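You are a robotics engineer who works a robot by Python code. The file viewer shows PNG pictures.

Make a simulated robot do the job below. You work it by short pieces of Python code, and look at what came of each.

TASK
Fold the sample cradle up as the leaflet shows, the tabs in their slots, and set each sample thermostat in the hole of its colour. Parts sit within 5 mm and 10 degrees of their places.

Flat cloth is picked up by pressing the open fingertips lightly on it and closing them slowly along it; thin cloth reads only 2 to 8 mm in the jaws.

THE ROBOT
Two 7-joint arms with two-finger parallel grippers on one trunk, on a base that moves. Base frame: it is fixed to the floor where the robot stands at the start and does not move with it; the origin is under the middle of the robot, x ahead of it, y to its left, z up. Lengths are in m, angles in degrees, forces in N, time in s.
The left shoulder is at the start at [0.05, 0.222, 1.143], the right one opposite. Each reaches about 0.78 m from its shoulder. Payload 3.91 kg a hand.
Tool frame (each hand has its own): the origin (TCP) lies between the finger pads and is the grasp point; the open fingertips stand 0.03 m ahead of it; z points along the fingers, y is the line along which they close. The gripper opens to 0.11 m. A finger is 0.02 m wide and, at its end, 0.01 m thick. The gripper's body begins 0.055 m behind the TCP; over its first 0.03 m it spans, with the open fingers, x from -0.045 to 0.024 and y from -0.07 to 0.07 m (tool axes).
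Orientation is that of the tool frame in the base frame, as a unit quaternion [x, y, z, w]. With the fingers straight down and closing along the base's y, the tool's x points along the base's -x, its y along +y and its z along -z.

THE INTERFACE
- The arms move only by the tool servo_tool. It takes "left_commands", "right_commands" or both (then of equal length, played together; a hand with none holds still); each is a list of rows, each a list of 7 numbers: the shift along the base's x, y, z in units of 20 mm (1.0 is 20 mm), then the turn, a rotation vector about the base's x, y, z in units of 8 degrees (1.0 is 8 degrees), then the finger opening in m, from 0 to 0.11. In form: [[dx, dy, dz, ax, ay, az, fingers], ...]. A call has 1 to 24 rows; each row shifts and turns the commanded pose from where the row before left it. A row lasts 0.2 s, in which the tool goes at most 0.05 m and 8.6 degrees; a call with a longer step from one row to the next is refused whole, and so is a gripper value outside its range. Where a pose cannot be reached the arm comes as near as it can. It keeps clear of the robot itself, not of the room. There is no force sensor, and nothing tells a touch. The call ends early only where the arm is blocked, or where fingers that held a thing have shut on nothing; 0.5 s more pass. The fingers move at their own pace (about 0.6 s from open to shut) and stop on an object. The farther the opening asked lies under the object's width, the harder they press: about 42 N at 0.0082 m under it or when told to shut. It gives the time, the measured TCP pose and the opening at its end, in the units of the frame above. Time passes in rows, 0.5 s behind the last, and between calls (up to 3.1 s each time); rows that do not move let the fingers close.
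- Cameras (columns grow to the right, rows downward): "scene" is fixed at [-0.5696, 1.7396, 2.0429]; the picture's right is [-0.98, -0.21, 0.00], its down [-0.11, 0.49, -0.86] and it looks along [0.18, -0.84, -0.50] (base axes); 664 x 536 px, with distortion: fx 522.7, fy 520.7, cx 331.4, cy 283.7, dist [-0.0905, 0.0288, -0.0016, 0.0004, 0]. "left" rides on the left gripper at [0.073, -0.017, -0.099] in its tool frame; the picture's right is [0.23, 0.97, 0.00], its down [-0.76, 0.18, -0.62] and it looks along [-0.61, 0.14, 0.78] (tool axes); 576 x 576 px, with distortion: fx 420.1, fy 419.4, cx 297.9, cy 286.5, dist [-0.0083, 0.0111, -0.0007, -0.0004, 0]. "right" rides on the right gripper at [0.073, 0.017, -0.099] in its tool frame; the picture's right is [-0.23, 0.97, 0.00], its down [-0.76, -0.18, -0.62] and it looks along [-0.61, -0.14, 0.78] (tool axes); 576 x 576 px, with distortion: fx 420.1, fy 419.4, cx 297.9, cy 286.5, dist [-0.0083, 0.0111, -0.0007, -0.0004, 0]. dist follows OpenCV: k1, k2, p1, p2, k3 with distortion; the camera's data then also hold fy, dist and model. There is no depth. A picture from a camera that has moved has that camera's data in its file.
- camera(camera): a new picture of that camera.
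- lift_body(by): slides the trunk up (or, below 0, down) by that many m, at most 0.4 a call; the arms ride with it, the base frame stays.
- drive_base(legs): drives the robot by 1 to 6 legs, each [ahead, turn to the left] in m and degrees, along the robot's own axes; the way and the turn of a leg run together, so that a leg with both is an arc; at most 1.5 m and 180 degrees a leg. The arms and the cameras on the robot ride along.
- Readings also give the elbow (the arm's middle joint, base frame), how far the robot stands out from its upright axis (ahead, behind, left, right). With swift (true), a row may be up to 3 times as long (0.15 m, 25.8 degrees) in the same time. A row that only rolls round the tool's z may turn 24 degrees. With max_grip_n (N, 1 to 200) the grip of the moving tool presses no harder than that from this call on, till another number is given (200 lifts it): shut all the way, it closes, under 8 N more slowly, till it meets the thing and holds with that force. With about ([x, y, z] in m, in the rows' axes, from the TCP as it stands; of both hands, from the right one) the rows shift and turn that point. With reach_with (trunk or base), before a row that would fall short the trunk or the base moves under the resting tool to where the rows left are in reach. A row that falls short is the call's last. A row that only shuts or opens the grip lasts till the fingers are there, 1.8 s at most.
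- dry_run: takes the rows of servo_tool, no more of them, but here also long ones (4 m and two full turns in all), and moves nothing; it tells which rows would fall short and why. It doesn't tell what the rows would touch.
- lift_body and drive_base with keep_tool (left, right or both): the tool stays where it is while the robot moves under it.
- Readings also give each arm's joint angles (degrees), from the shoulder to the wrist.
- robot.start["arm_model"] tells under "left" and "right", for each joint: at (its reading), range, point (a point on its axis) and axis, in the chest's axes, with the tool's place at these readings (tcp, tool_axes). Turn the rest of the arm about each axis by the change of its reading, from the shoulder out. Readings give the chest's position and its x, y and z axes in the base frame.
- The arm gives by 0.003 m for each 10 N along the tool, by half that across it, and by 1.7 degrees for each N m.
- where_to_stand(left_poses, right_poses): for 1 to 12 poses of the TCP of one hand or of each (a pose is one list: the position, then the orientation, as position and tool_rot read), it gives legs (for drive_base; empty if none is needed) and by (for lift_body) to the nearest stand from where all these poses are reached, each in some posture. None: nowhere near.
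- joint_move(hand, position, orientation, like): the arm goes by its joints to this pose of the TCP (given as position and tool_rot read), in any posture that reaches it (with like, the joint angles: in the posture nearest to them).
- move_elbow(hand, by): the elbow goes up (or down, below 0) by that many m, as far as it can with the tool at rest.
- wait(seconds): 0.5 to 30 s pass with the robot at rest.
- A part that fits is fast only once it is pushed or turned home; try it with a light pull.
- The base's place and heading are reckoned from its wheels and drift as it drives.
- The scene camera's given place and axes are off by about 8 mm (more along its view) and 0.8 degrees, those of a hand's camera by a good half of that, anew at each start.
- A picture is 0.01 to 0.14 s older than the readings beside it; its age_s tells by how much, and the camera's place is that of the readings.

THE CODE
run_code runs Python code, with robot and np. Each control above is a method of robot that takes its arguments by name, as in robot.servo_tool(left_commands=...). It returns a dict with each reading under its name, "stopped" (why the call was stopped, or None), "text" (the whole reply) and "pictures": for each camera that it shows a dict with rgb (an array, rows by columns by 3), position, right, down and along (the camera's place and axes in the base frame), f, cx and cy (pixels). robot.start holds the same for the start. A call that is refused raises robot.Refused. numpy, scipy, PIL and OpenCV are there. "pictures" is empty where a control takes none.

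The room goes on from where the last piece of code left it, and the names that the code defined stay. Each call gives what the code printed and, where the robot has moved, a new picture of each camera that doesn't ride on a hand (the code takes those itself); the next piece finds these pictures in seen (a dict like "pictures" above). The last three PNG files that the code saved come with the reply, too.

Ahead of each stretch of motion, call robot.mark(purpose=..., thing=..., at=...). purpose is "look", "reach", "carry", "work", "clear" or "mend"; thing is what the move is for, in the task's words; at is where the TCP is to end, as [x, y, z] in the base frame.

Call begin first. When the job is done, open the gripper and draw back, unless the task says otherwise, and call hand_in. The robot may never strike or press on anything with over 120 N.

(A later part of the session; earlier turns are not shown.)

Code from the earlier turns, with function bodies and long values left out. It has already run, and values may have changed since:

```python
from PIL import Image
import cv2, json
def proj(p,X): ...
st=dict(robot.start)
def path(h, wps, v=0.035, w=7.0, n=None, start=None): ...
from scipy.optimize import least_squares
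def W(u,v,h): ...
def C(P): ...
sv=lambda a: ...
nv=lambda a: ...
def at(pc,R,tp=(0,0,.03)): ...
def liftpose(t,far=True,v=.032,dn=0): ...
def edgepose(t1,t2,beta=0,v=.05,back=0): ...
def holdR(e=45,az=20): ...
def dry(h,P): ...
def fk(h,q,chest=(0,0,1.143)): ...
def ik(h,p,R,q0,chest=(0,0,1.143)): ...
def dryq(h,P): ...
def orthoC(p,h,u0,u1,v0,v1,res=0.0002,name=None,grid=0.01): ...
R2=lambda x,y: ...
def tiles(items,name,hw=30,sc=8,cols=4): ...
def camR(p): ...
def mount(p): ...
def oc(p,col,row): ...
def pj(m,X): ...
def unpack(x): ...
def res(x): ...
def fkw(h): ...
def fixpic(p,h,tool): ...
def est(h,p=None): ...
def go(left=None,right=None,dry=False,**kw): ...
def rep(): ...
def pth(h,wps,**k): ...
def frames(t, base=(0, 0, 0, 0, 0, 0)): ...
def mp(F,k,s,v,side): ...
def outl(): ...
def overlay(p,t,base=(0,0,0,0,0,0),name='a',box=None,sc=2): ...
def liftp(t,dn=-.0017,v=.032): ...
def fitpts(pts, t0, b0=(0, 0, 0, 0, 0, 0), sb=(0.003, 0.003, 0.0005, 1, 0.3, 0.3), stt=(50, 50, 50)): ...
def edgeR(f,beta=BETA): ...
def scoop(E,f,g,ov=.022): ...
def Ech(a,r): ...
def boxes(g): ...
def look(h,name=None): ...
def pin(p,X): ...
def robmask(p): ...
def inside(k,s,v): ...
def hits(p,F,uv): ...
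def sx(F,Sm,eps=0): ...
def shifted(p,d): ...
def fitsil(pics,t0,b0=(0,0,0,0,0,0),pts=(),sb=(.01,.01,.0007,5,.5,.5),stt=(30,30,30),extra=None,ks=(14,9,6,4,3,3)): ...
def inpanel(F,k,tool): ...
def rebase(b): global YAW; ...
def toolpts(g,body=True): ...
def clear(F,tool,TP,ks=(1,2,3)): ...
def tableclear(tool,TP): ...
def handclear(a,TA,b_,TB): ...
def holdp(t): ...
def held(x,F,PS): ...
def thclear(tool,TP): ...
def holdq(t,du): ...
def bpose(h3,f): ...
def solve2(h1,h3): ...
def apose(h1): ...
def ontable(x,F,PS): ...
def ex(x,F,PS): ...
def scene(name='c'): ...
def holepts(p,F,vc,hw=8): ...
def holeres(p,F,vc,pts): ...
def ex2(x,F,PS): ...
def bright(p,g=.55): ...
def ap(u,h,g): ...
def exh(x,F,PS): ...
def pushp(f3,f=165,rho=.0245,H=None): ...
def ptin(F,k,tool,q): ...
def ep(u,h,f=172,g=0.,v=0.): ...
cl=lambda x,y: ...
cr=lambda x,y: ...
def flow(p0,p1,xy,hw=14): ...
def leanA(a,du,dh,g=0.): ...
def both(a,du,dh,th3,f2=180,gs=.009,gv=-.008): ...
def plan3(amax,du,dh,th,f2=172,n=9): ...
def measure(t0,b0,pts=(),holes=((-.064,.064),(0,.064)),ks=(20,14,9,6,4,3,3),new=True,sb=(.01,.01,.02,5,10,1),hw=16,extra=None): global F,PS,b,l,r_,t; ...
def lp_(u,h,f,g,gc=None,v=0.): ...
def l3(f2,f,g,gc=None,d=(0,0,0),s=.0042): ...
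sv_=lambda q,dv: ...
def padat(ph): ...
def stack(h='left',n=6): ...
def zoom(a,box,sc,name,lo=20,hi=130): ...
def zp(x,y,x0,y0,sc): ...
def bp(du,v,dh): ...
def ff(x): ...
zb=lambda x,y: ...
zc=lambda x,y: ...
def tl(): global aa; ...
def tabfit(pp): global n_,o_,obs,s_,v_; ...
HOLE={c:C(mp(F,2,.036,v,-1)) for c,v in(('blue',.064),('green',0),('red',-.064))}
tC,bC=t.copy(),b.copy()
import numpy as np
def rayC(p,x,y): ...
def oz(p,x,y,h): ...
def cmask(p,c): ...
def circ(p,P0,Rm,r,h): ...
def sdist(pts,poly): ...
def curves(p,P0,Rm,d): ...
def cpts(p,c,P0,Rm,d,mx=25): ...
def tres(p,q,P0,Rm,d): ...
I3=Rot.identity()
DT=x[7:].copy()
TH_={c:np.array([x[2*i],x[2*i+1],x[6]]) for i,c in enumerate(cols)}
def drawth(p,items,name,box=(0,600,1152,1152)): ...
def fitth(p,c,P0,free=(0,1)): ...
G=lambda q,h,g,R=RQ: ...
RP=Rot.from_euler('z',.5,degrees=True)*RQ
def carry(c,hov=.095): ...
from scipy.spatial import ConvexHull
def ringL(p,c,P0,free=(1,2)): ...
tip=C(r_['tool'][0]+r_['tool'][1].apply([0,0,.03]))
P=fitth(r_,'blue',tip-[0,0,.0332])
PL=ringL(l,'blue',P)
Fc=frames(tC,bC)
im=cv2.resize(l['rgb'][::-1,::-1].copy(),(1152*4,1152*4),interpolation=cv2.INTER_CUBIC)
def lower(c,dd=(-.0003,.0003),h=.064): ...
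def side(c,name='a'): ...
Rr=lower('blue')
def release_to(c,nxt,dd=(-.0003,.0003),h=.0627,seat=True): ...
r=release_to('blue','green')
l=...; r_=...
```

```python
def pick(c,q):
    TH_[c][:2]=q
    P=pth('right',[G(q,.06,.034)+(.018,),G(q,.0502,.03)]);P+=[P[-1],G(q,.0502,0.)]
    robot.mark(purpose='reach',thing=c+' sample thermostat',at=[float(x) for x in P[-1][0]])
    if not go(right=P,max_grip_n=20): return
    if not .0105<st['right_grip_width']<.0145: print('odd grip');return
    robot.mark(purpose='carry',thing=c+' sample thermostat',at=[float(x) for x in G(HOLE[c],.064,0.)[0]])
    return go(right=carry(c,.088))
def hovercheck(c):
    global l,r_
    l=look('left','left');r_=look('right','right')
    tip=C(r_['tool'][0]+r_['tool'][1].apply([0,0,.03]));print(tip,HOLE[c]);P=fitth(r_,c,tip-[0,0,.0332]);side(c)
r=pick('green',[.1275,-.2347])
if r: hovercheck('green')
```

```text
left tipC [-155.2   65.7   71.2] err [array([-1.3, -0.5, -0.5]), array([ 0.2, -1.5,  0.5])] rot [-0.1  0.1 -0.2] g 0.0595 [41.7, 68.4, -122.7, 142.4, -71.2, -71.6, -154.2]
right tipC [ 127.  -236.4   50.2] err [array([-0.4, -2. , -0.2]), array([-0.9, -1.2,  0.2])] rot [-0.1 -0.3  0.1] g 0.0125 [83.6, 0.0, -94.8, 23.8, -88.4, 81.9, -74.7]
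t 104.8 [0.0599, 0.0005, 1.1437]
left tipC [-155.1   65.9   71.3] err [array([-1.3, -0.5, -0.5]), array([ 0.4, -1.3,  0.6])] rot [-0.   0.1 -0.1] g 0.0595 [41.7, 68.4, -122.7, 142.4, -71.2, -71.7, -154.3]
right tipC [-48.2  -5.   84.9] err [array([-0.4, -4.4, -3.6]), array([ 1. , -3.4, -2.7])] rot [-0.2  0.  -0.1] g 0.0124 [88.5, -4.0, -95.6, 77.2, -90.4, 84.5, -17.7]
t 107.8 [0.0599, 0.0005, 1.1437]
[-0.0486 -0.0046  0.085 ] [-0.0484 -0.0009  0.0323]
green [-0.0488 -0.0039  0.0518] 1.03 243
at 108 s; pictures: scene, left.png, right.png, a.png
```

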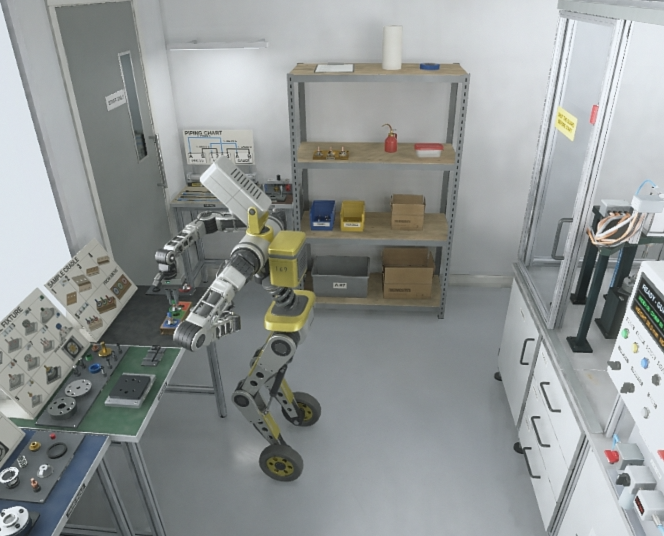

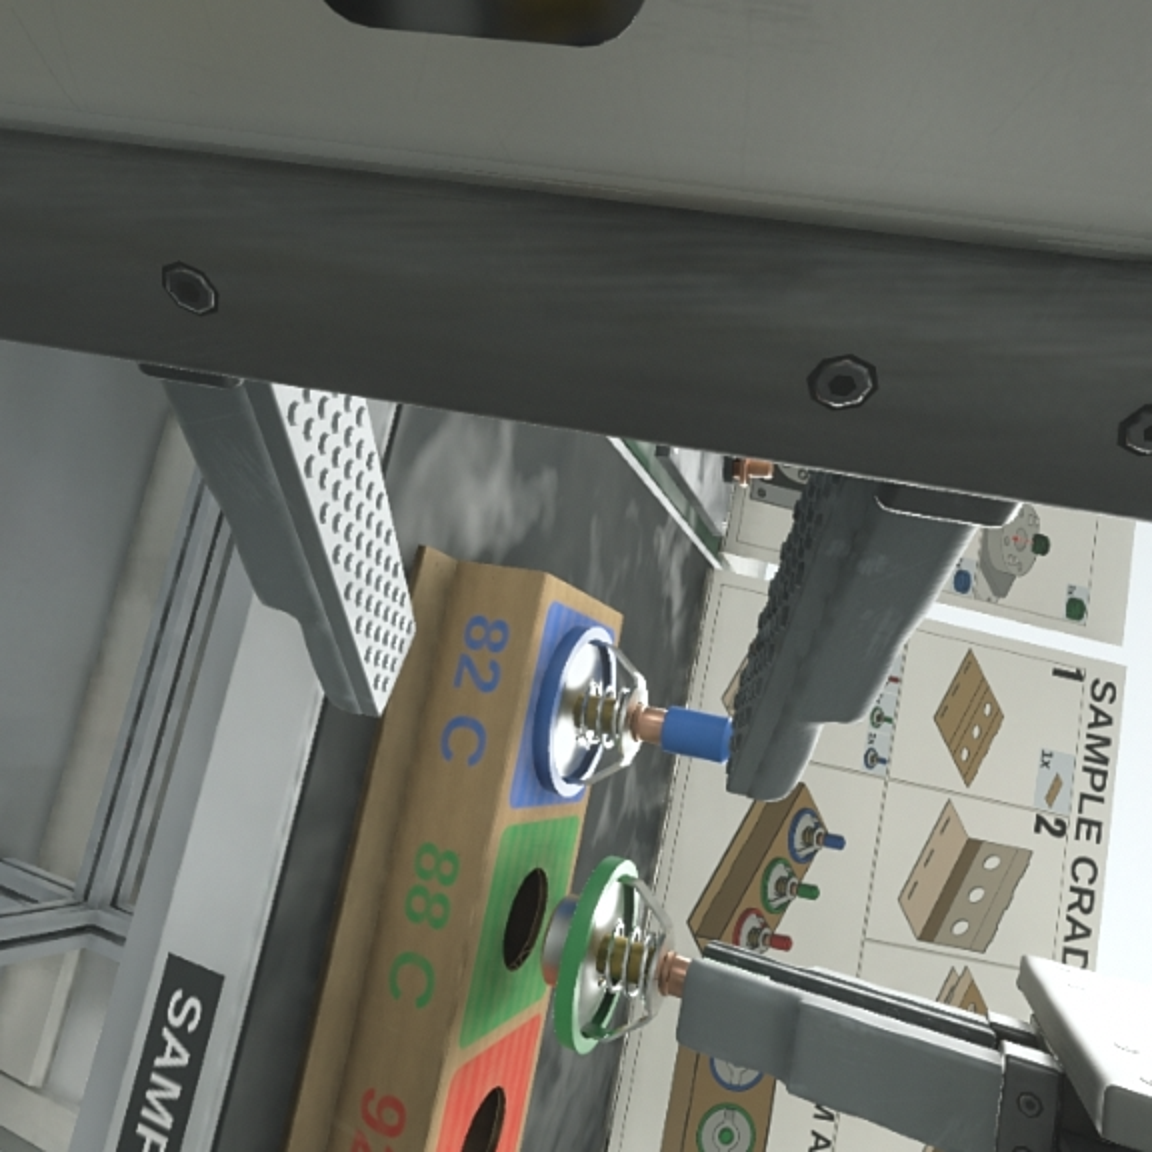

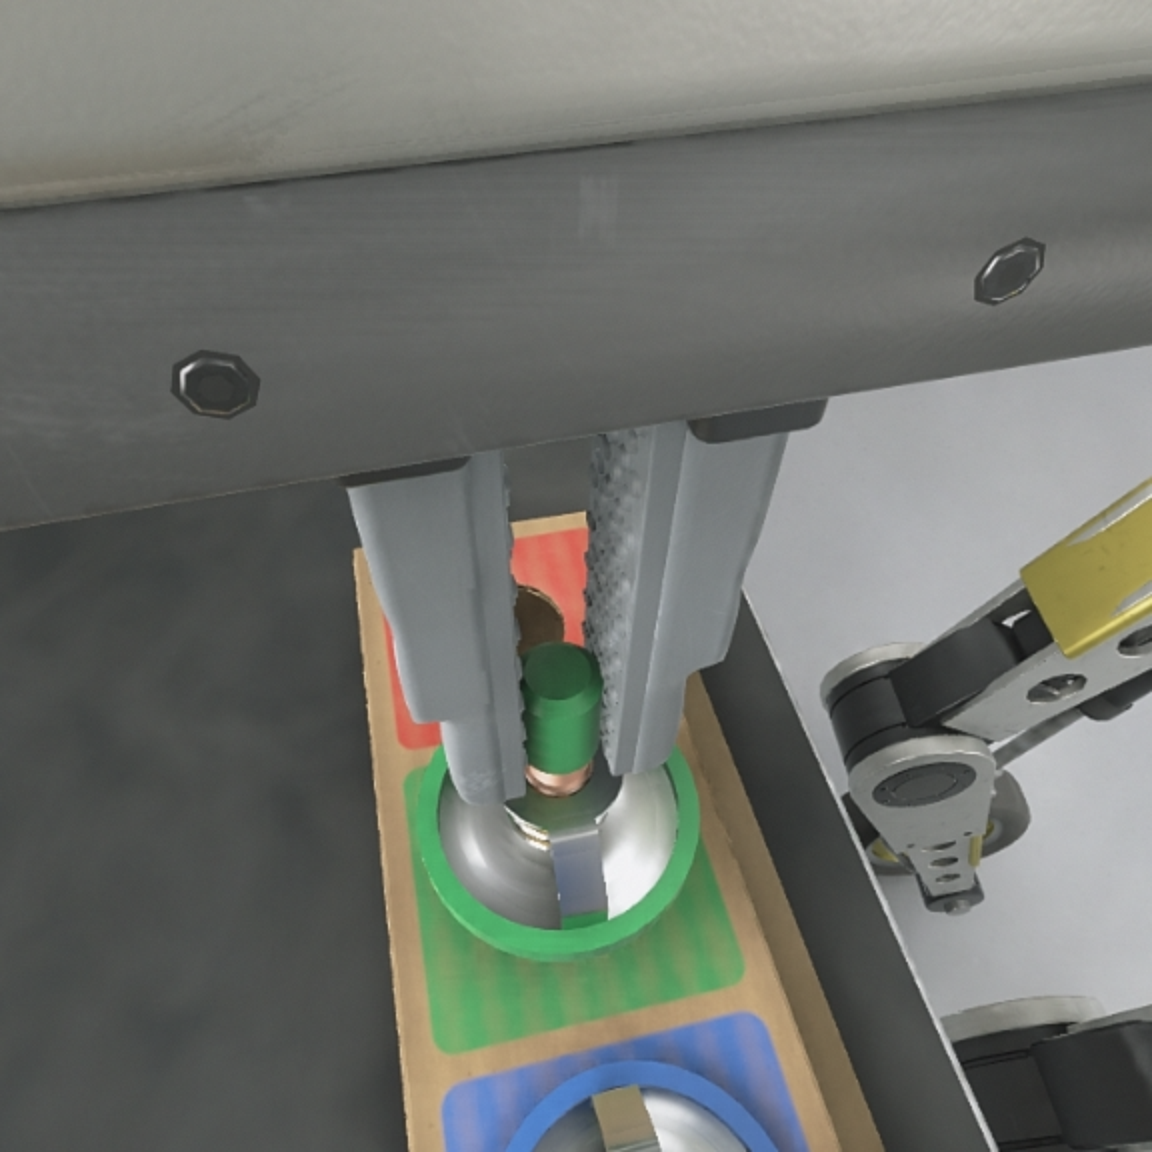

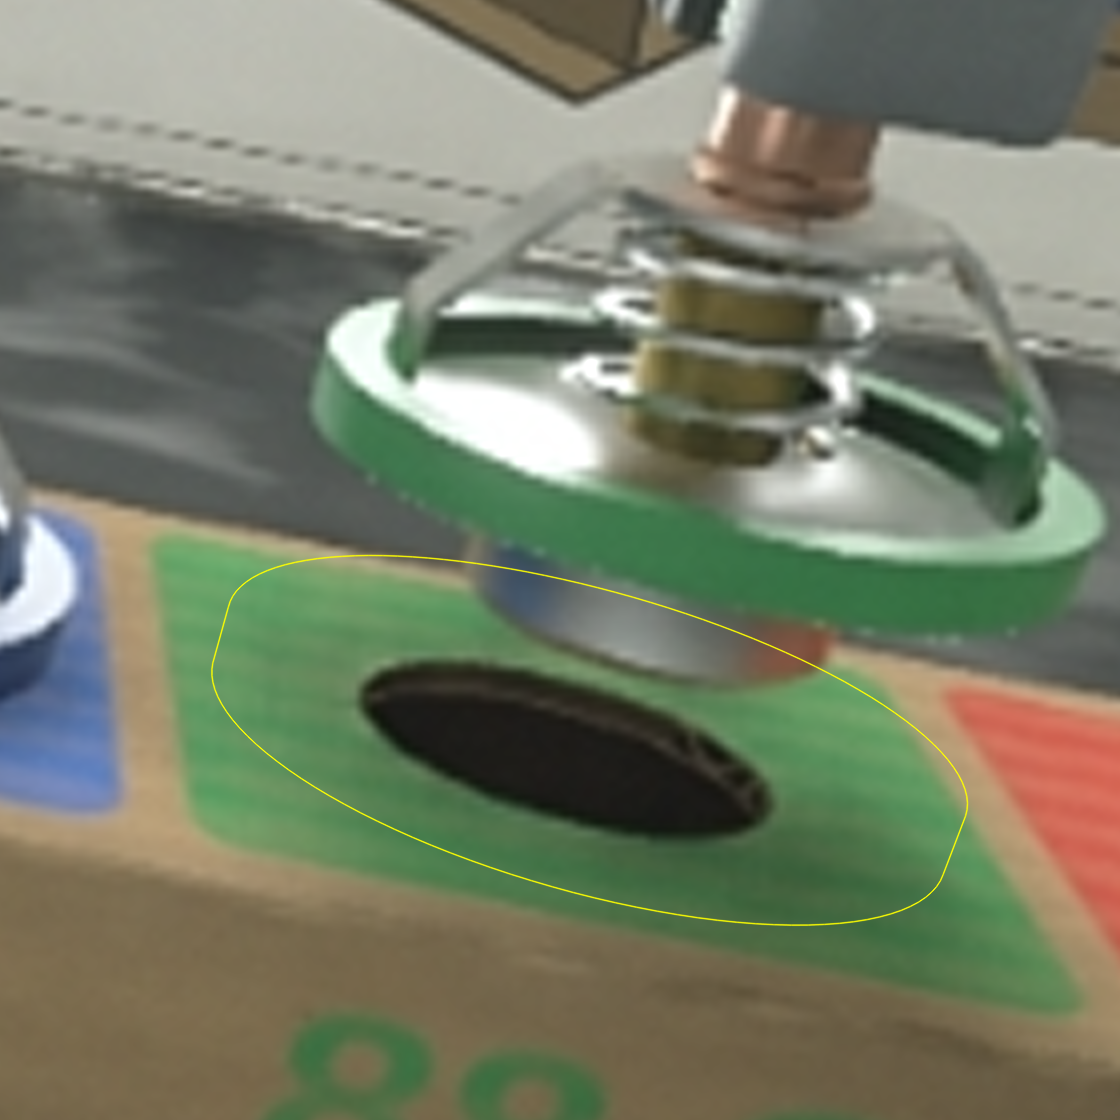

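```python
def tipnow(): e=est('right');return C(e[0]+e[1].apply([0,0,.03]))
def insert(c,off):
    H=HOLE[c][:2]
    robot.mark(purpose='carry',thing=c+' sample thermostat',at=[float(x) for x in G(H,.0635,0.)[0]])
    if not go(right=pth('right',[G(H,.080,0.,RP)+(.003,)])): return
    e=tipnow()[:2]+off-H;print('offset',e*1e3)
    if np.linalg.norm(e)>.0035: return
    dd=-e*.8
    r=go(right=pth('right',[G(H+dd,.077,0.,RP),G(H+dd,.0655,0.,RP)+(.005,),G(H+dd,.0635,0.,RP)]))
    return dd if r else None
dd=insert('green',np.array([-.0001,.0004]))
l=look('left');r_=look('right','right');side('green')
```

```text
left tipC [-155.1   65.9   71.3] err [array([-1.3, -0.5, -0.5]), array([ 0.4, -1.3,  0.6])] rot [-0.1  0.1 -0.1] g 0.0595 [41.7, 68.4, -122.7, 142.4, -71.2, -71.7, -154.2]
right tipC [-48.1  -3.   78. ] err [array([-0.1, -1.8, -2. ]), array([ 0.9, -2.1, -2.1])] rot [-0.2  0.1  0. ] g 0.0124 [87.8, -4.4, -96.2, 76.6, -90.8, 83.9, -18.0]
t 108.7 [0.0599, 0.0005, 1.1437]
offset [ 0.2207 -1.6821]
left tipC [-155.2   65.8   71.4] err [array([-1.4, -0.6, -0.4]), array([ 0.3, -1.3,  0.8])] rot [-0.1  0.1 -0.1] g 0.0595 [41.7, 68.4, -122.7, 142.4, -71.2, -71.7, -154.2]
right tipC [-47.7   0.3  63.6] err [array([ 1.1, -0.1,  0.3]), array([ 0.7,  0.2, -0.2])] rot [-0.2 -0.  -0.1] g 0.0124 [86.3, -5.3, -97.3, 75.4, -91.9, 82.6, -18.0]
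t 109.9 [0.0597, 0.0004, 1.1438]
at 110 s; pictures: scene, left.png, right.png, a.png
```

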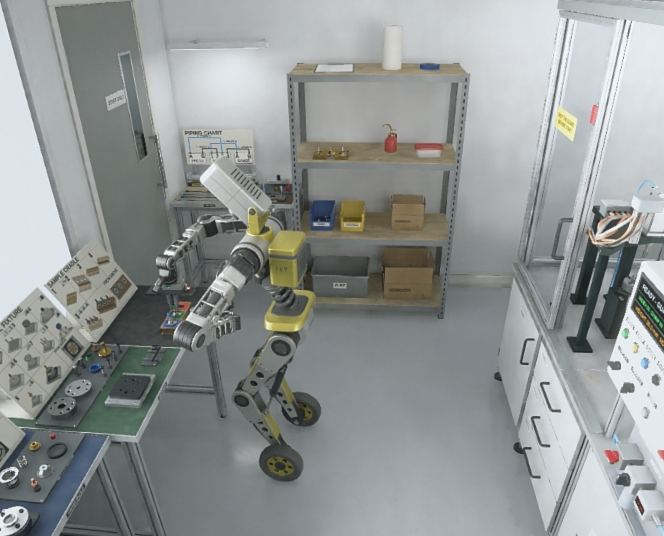

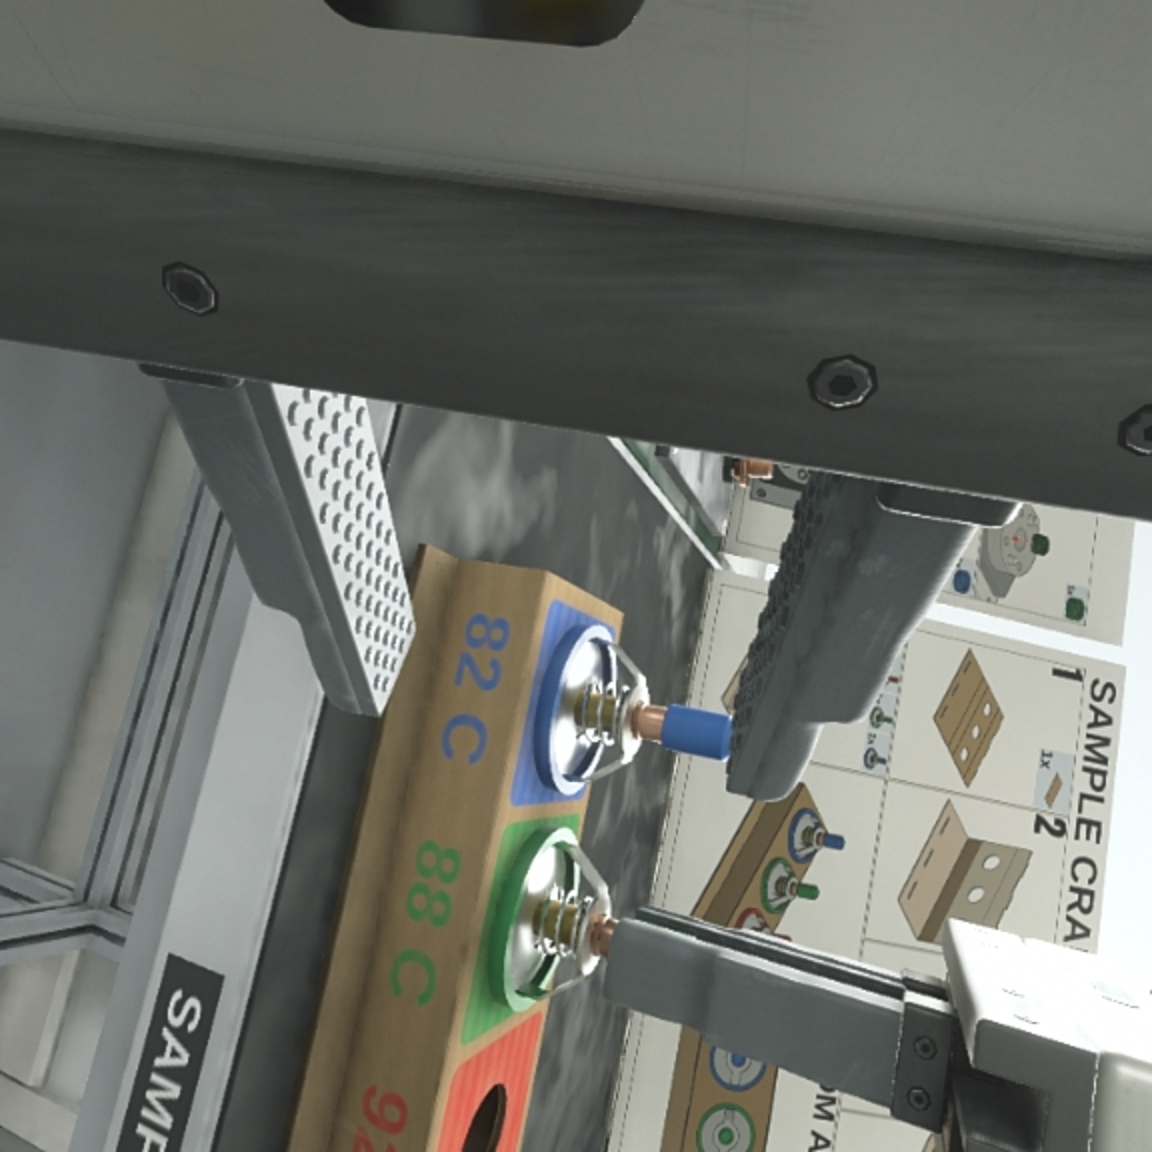

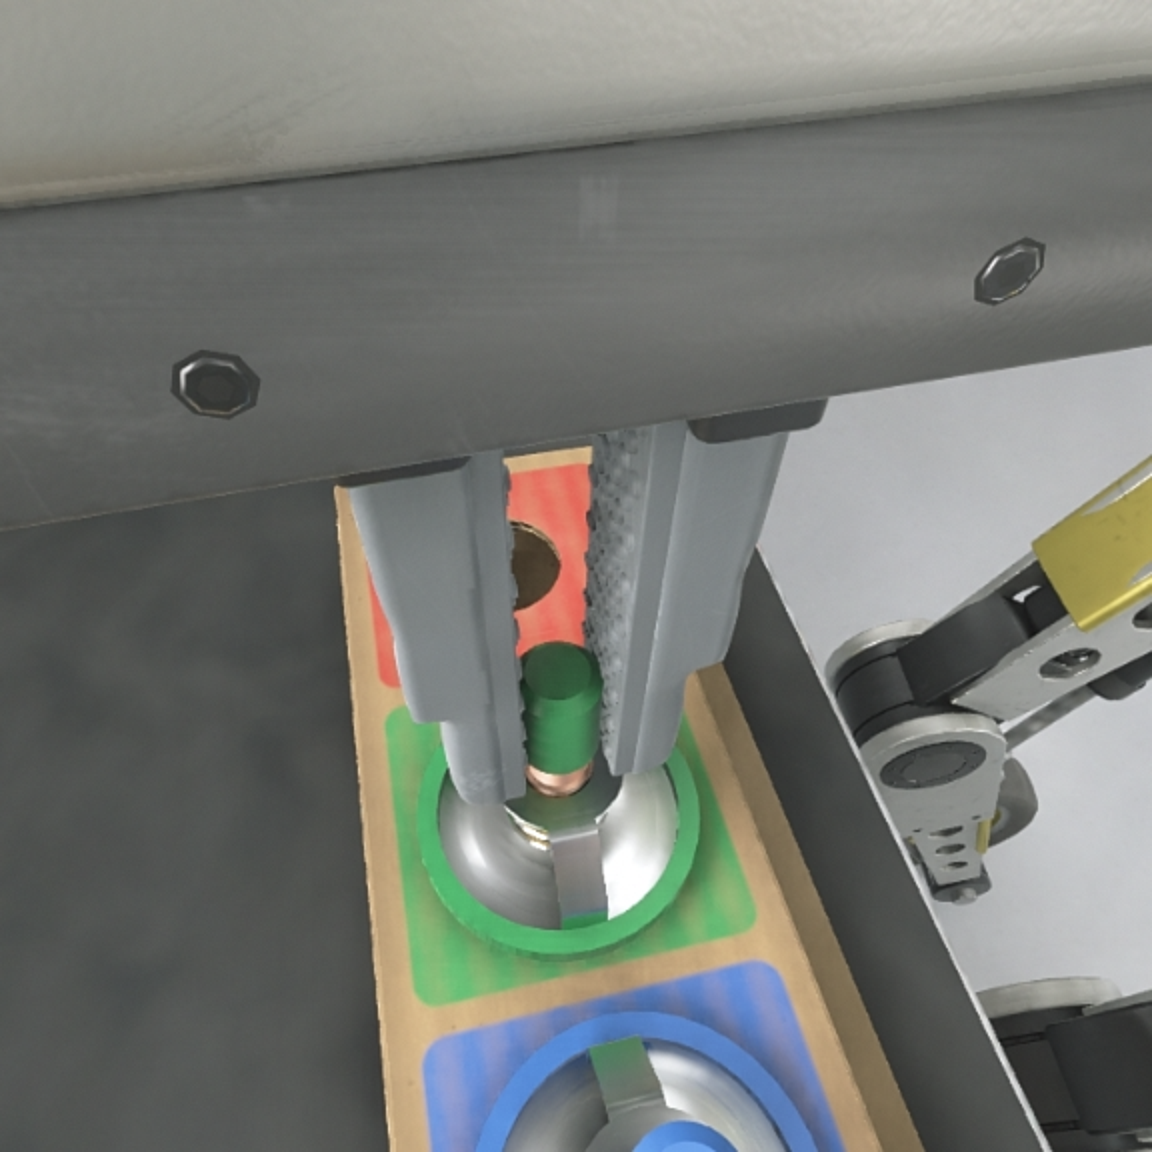

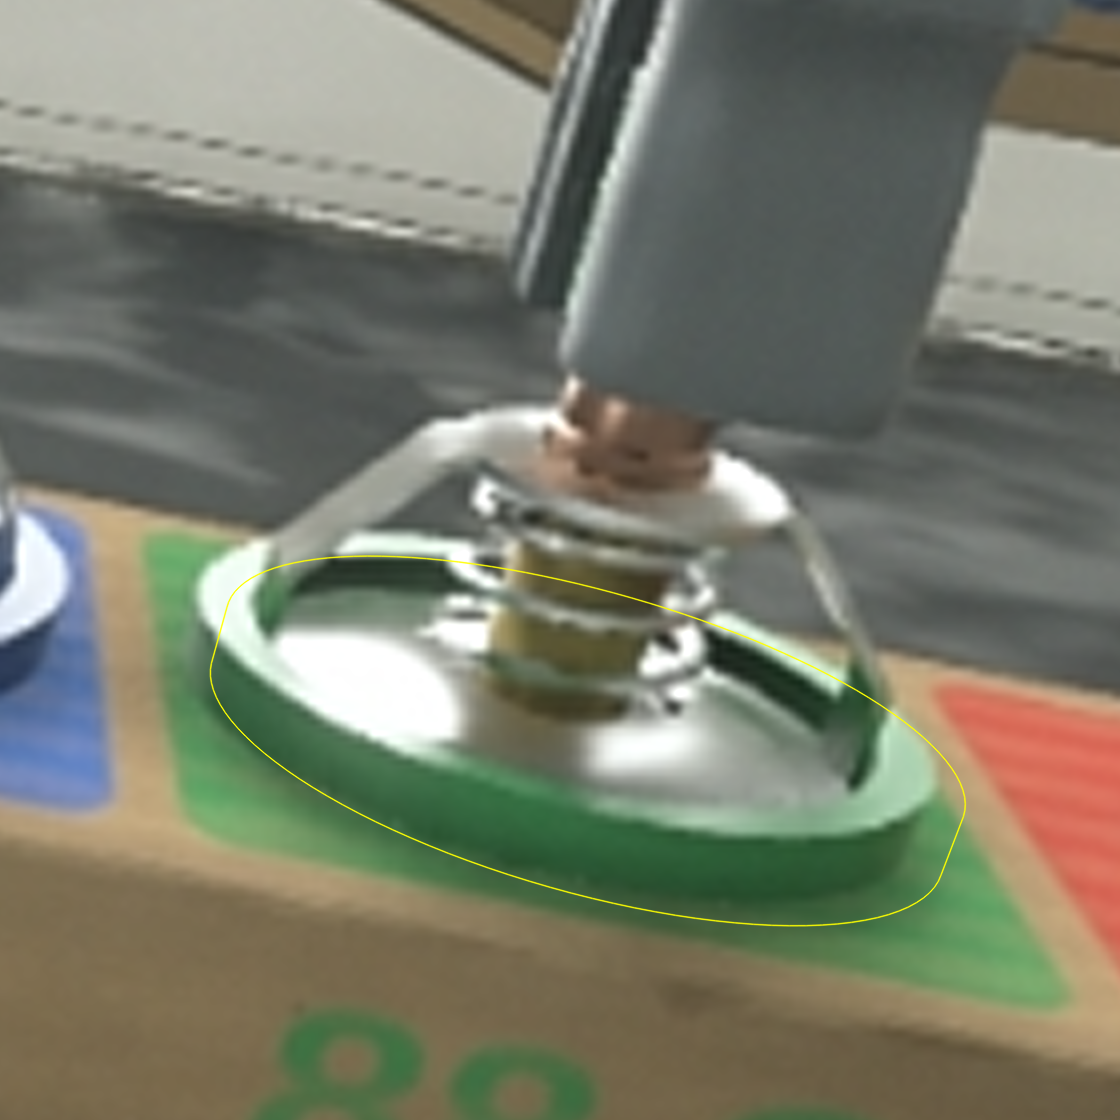

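```python
t,b,PS=fitsil([l,r_],tC,bC+[.001,.0007,0,0,0,0],sb=(.01,.01,.001,5,.3,.3),stt=(1,1,1),ks=(6,4,3,3));F=frames(t,b)
HN={c:C(mp(F,2,.036,v,-1)) for c,v in(('blue',.064),('green',0),('red',-.064))};print(HN)
r=release_to('green','red',dd=dd,h=.0635,seat=False)
HOLE=HN;bC=b.copy()
if r:
    l=look('left');side('green');r_=look('right','right');pr=fitth(r_,'red',TH_['red'])
```

```text
t [94.4 85.8 90.6] +- [0.6 0.9 1. ] base [-9.4  0.1 -0.4] [-0.12 -0.13  0.04] cam [-0.1 -0.  -0.1  0.1 -0.  -0. ] n [110, 70] med 0.14
{'blue': array([-0.0475,  0.0642,  0.0325]), 'green': array([-0.0476,  0.0002,  0.0325]), 'red': array([-0.0478, -0.0638,  0.0325])}
left tipC [-155.1   65.8   71.3] err [array([-1.3, -0.5, -0.5]), array([ 0.4, -1.3,  0.6])] rot [-0.1  0.1 -0.1] g 0.0595 [41.7, 68.4, -122.7, 142.4, -71.2, -71.7, -154.2]
right tipC [-47.9   1.4  92.8] err [array([ 0.5,  0.8, -2.8]), array([ 1. ,  1.5, -1.5])] rot [-0.2 -0.  -0.1] g 0.0333 [89.2, -5.1, -94.9, 76.2, -89.7, 85.3, -17.7]
t 111.2 [0.0599, 0.0005, 1.1437]
left tipC [-155.1   65.7   71.2] err [array([-1.2, -0.4, -0.5]), array([ 0.2, -1.5,  0.5])] rot [-0.1  0.1 -0.2] g 0.0595 [41.7, 68.4, -122.7, 142.4, -71.2, -71.6, -154.2]
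right tipC [ -12.5 -233.5   81.5] err [array([ 0.7, -2.2, -2. ]), array([ 1. , -0.5, -0.9])] rot [-0.1 -0.2 -0.1] g 0.0333 [88.6, 31.1, -95.8, 90.5, -91.4, 83.4, -39.0]
t 113.2 [0.0599, 0.0005, 1.1437]
red [-0.0129 -0.2325  0.0178] 0.54 425
at 113 s; pictures: scene, left.png, a.png, right.png
```

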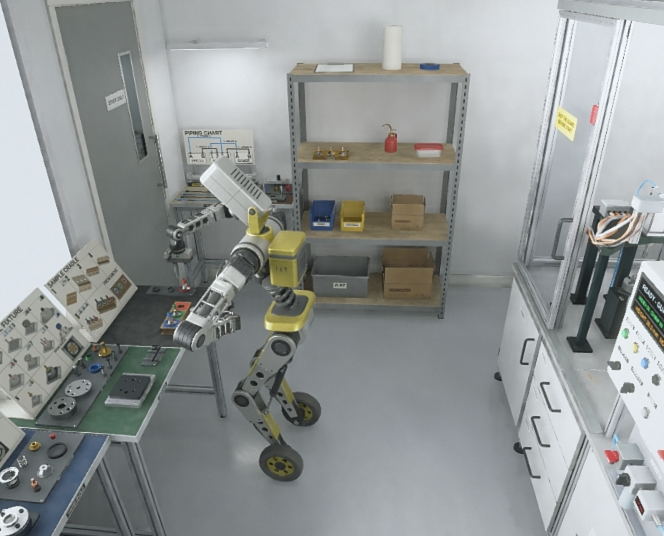

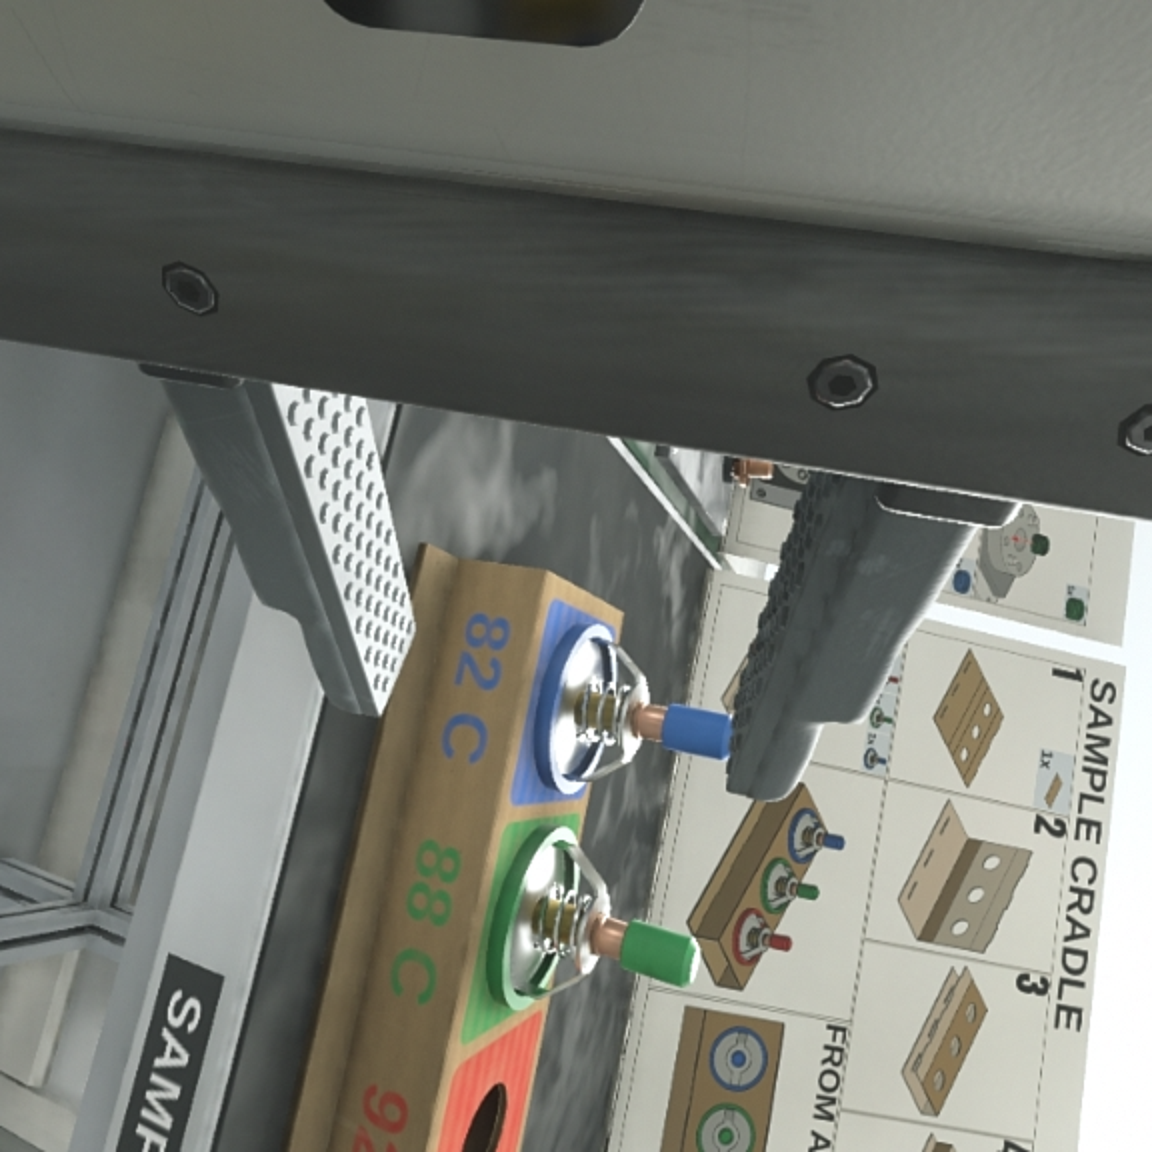

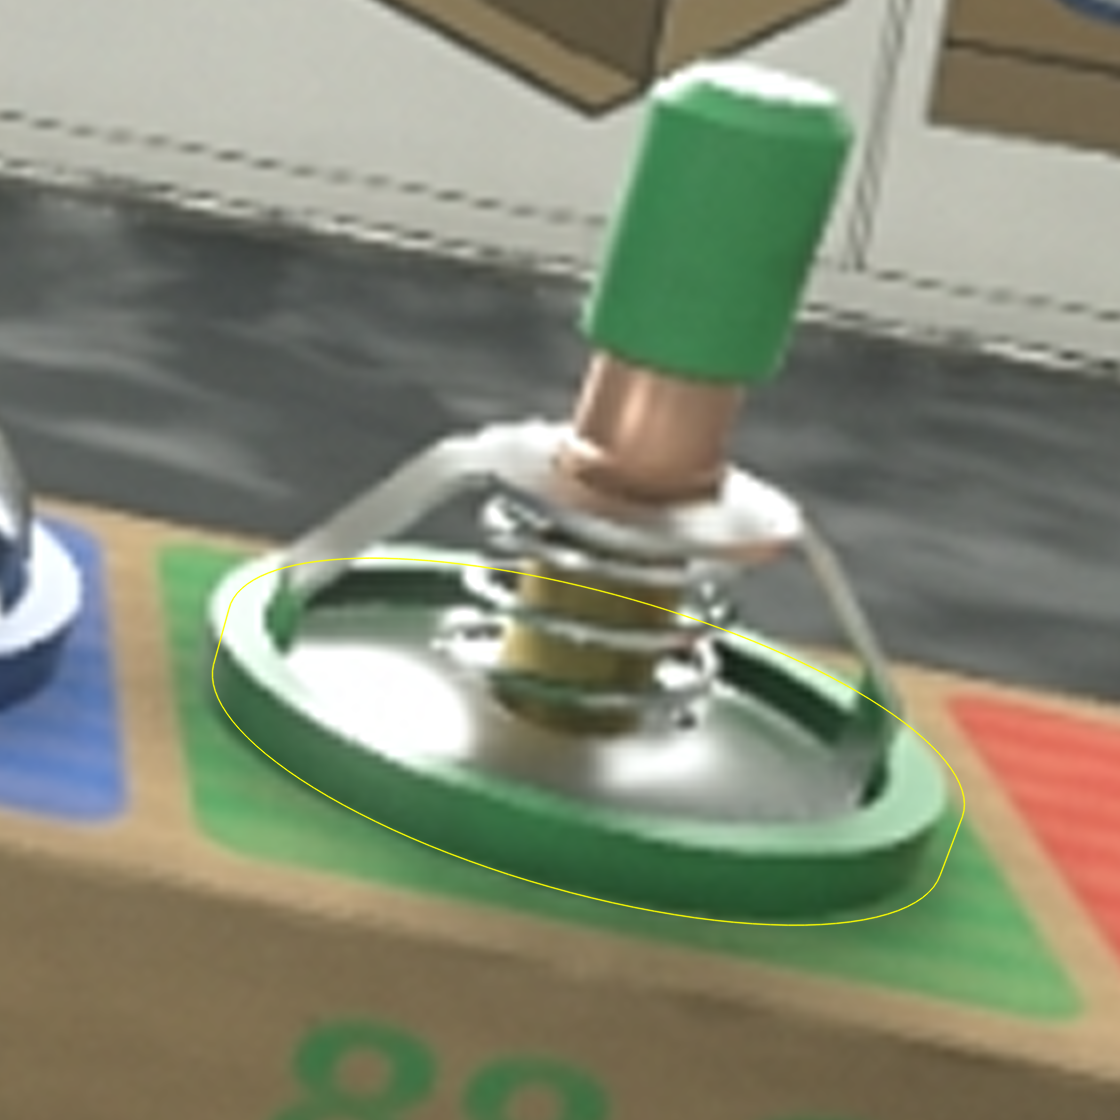

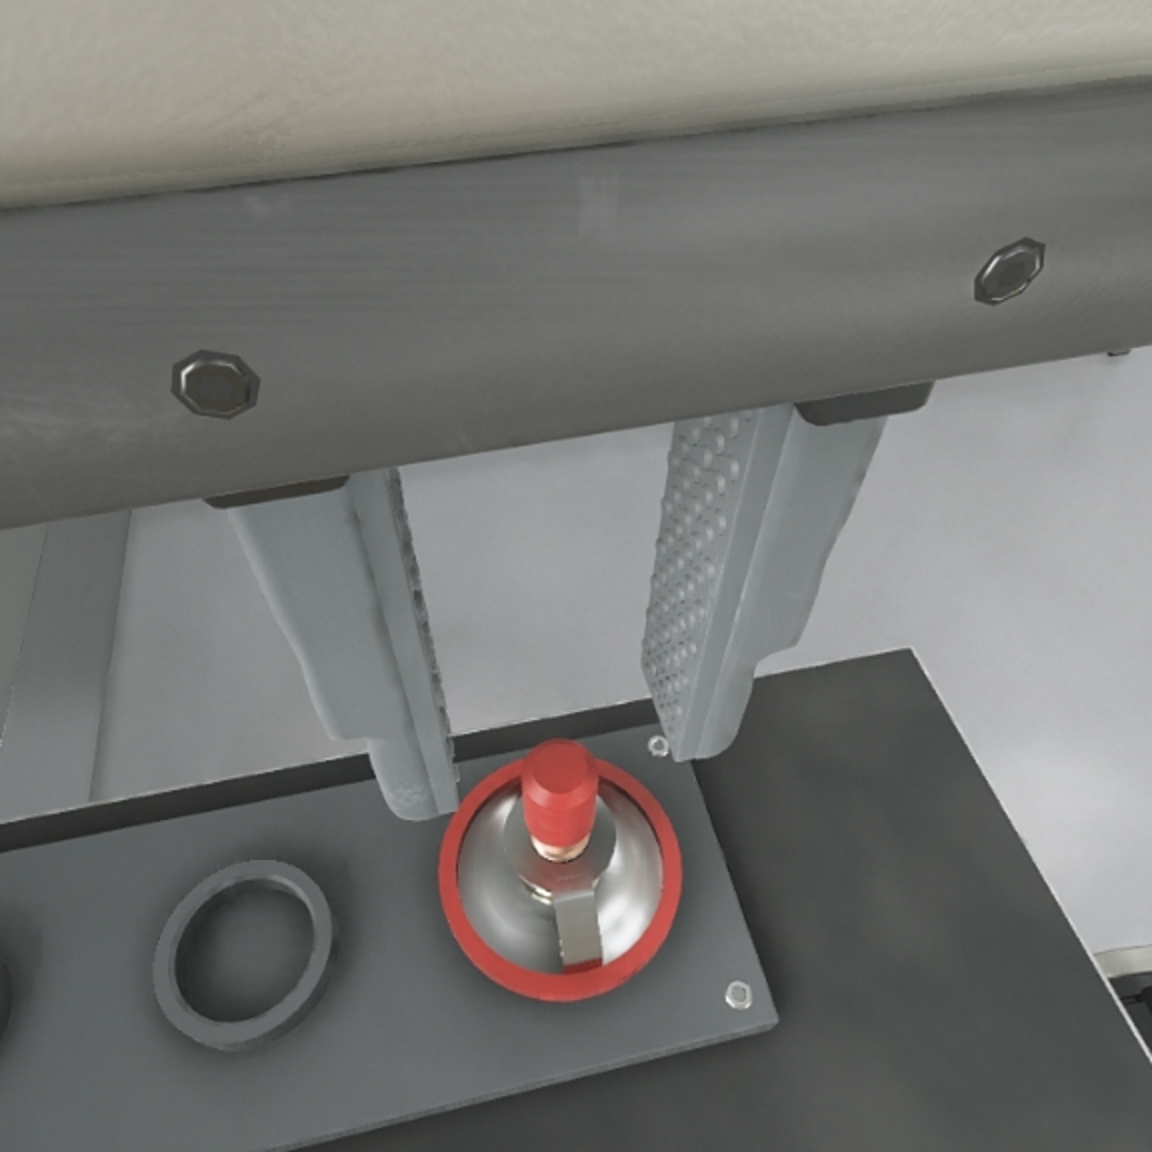

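```python
def carry(c,hov=.095):
    q=TH_[c];H=HOLE[c];d=(H-q)[:2];d/=np.linalg.norm(d)
    return pth('right',[G(q,.075,0.)+(.013,),G(q[:2]+d*.008,.09,0.),G(q[:2]+d*.035,.1,0.),G(H[:2]-d*.03,.1,0.,RP),G(H[:2]-d*.01,.097,0.,RP),G(H[:2]-d*.002,.092,0.,RP),G(H,.087,0.,RP),G(H,.080,0.,RP)+(.004,)])
r=pick('red',[-.0133,-.2320])
if r:
    r_=look('right','right');tip=C(r_['tool'][0]+r_['tool'][1].apply([0,0,.03]));print(tip,HOLE['red']);P=fitth(r_,'red',tip-[0,0,.0332])
```

```text
left tipC [-155.    66.    71.2] err [array([-1.3, -0.5, -0.5]), array([ 0.6, -1. ,  0.4])] rot [-0.   0.1 -0.1] g 0.0595 [41.7, 68.4, -122.7, 142.3, -71.2, -71.7, -154.2]
right tipC [ -13.6 -232.    49.2] err [array([-0.3,  0. , -1.1]), array([-0.5,  0.2, -1. ])] rot [-0.1 -0.2 -0.1] g 0.0124 [86.3, 30.4, -98.8, 89.6, -93.4, 79.3, -38.8]
t 115.4 [0.0599, 0.0005, 1.144]
left tipC [-155.    66.    71.2] err [array([-1.3, -0.5, -0.5]), array([ 0.6, -1. ,  0.4])] rot [-0.   0.1 -0.1] g 0.0595 [41.7, 68.4, -122.7, 142.3, -71.2, -71.7, -154.2]
right tipC [-46.4 -63.4  79.2] err [array([ 2. ,  0.2, -0.9]), array([ 0.7,  0.9, -0.8])] rot [-0.3 -0.1 -0.1] g 0.0123 [88.1, 6.7, -96.1, 86.4, -91.7, 83.8, -19.2]
t 118.5 [0.0599, 0.0005, 1.144]
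[-0.0468 -0.0635  0.079 ] [-0.0478 -0.0638  0.0325]
red [-0.047  -0.0645  0.0458] 0.85 225
at 118 s; pictures: scene, right.png
```

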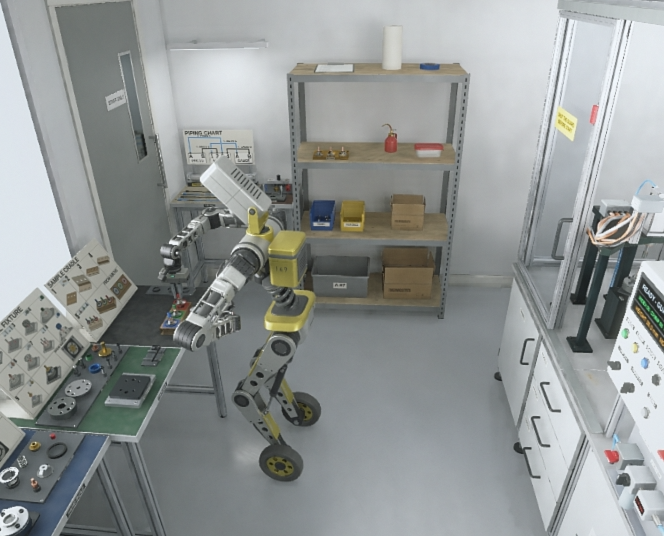

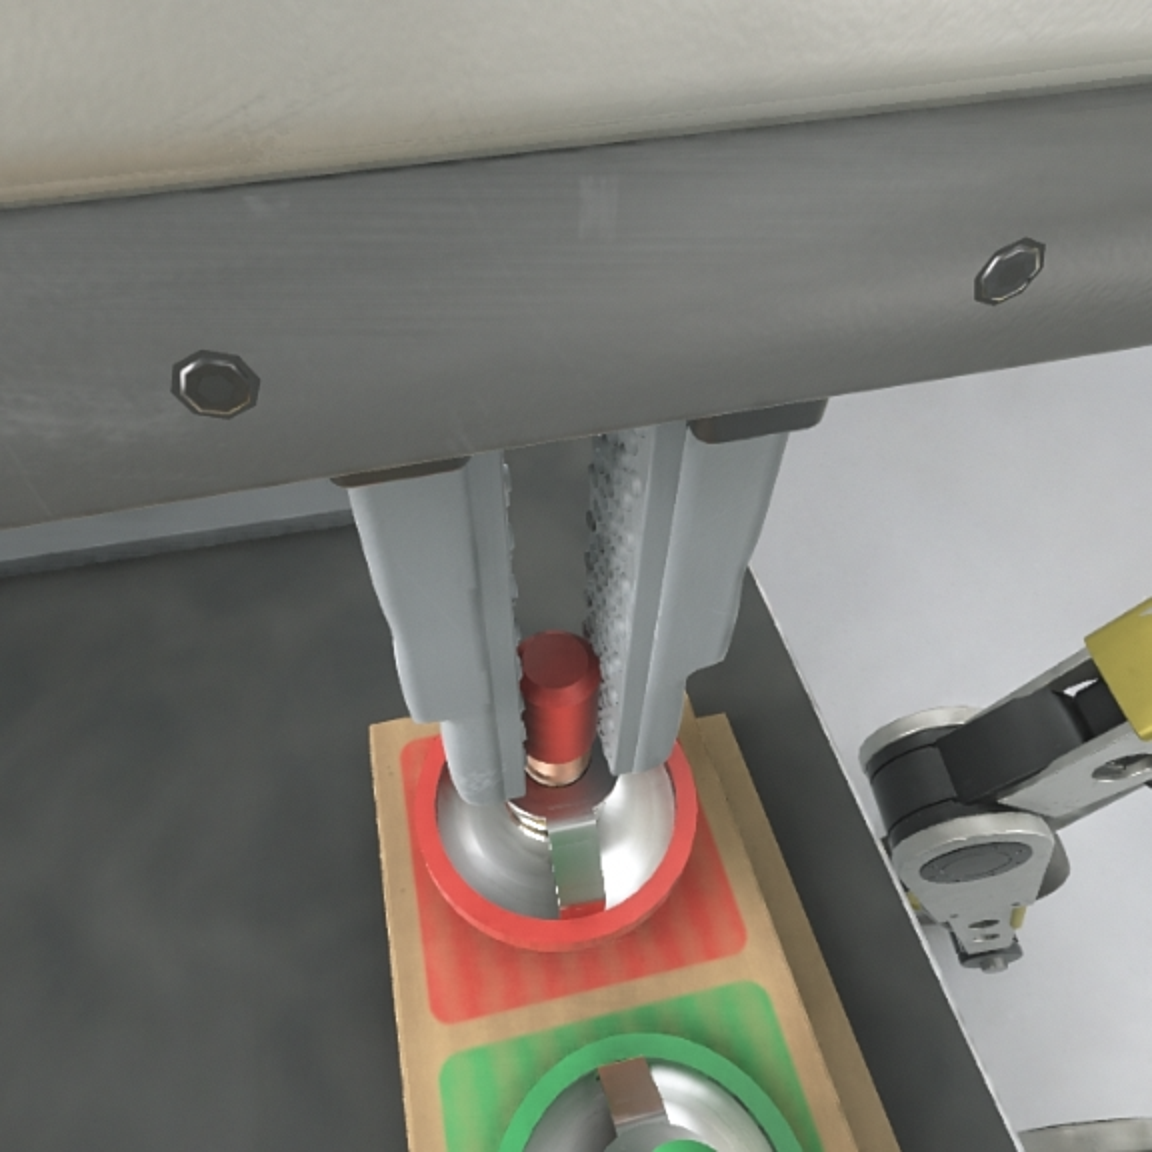

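```python
t,b,PS=fitsil([r_],tC,bC,sb=(.01,.01,.0003,.3,.1,.1),stt=(.3,.3,.3),ks=(6,4,3,3));F=frames(t,b)
Hr=C(mp(F,2,.036,-.064,-1));P=fitth(r_,'red',tip-[0,0,.0316]);print(Hr,P)
dd=np.clip((Hr-P)[:2],-.0012,.0012);print(dd)
H=HOLE['red'][:2]+dd
Rr=pth('right',[G(H,.077,0.,RP),G(H,.0645,0.,RP)+(.005,),G(H,.0625,0.,RP)])
robot.mark(purpose='carry',thing='red sample thermostat',at=[float(x) for x in Rr[-1][0]])
r=go(right=Rr)
if r: l=look('left');r_=look('right','right')
```

```text
t [94.3 85.7 90.6] +- [0.3 0.3 0.3] base [-9.4  0.4 -0.4] [-0.1  -0.13  0.04] cam [ 0. -0.  0.] n [64] med 0.08
red [-0.0469 -0.0641  0.0474] 0.91 212
[-0.0477 -0.0636  0.0325] [-0.0469 -0.0641  0.0474]
[-0.0009  0.0005]
left tipC [-155.    66.    71.3] err [array([-1.4, -0.5, -0.4]), array([ 0.6, -1.1,  0.6])] rot [-0.   0.1 -0.1] g 0.0595 [41.7, 68.4, -122.7, 142.3, -71.2, -71.7, -154.2]
right tipC [-48.5 -64.   61.9] err [array([-0.5, -1. , -1.5]), array([ 0.6, -0.2,  0.3])] rot [-0.2 -0.2 -0.1] g 0.0123 [86.5, 6.7, -97.3, 86.2, -93.2, 82.2, -19.1]
t 119.9 [0.0598, 0.0004, 1.1441]
at 120 s; pictures: scene, left.png, right.png
```

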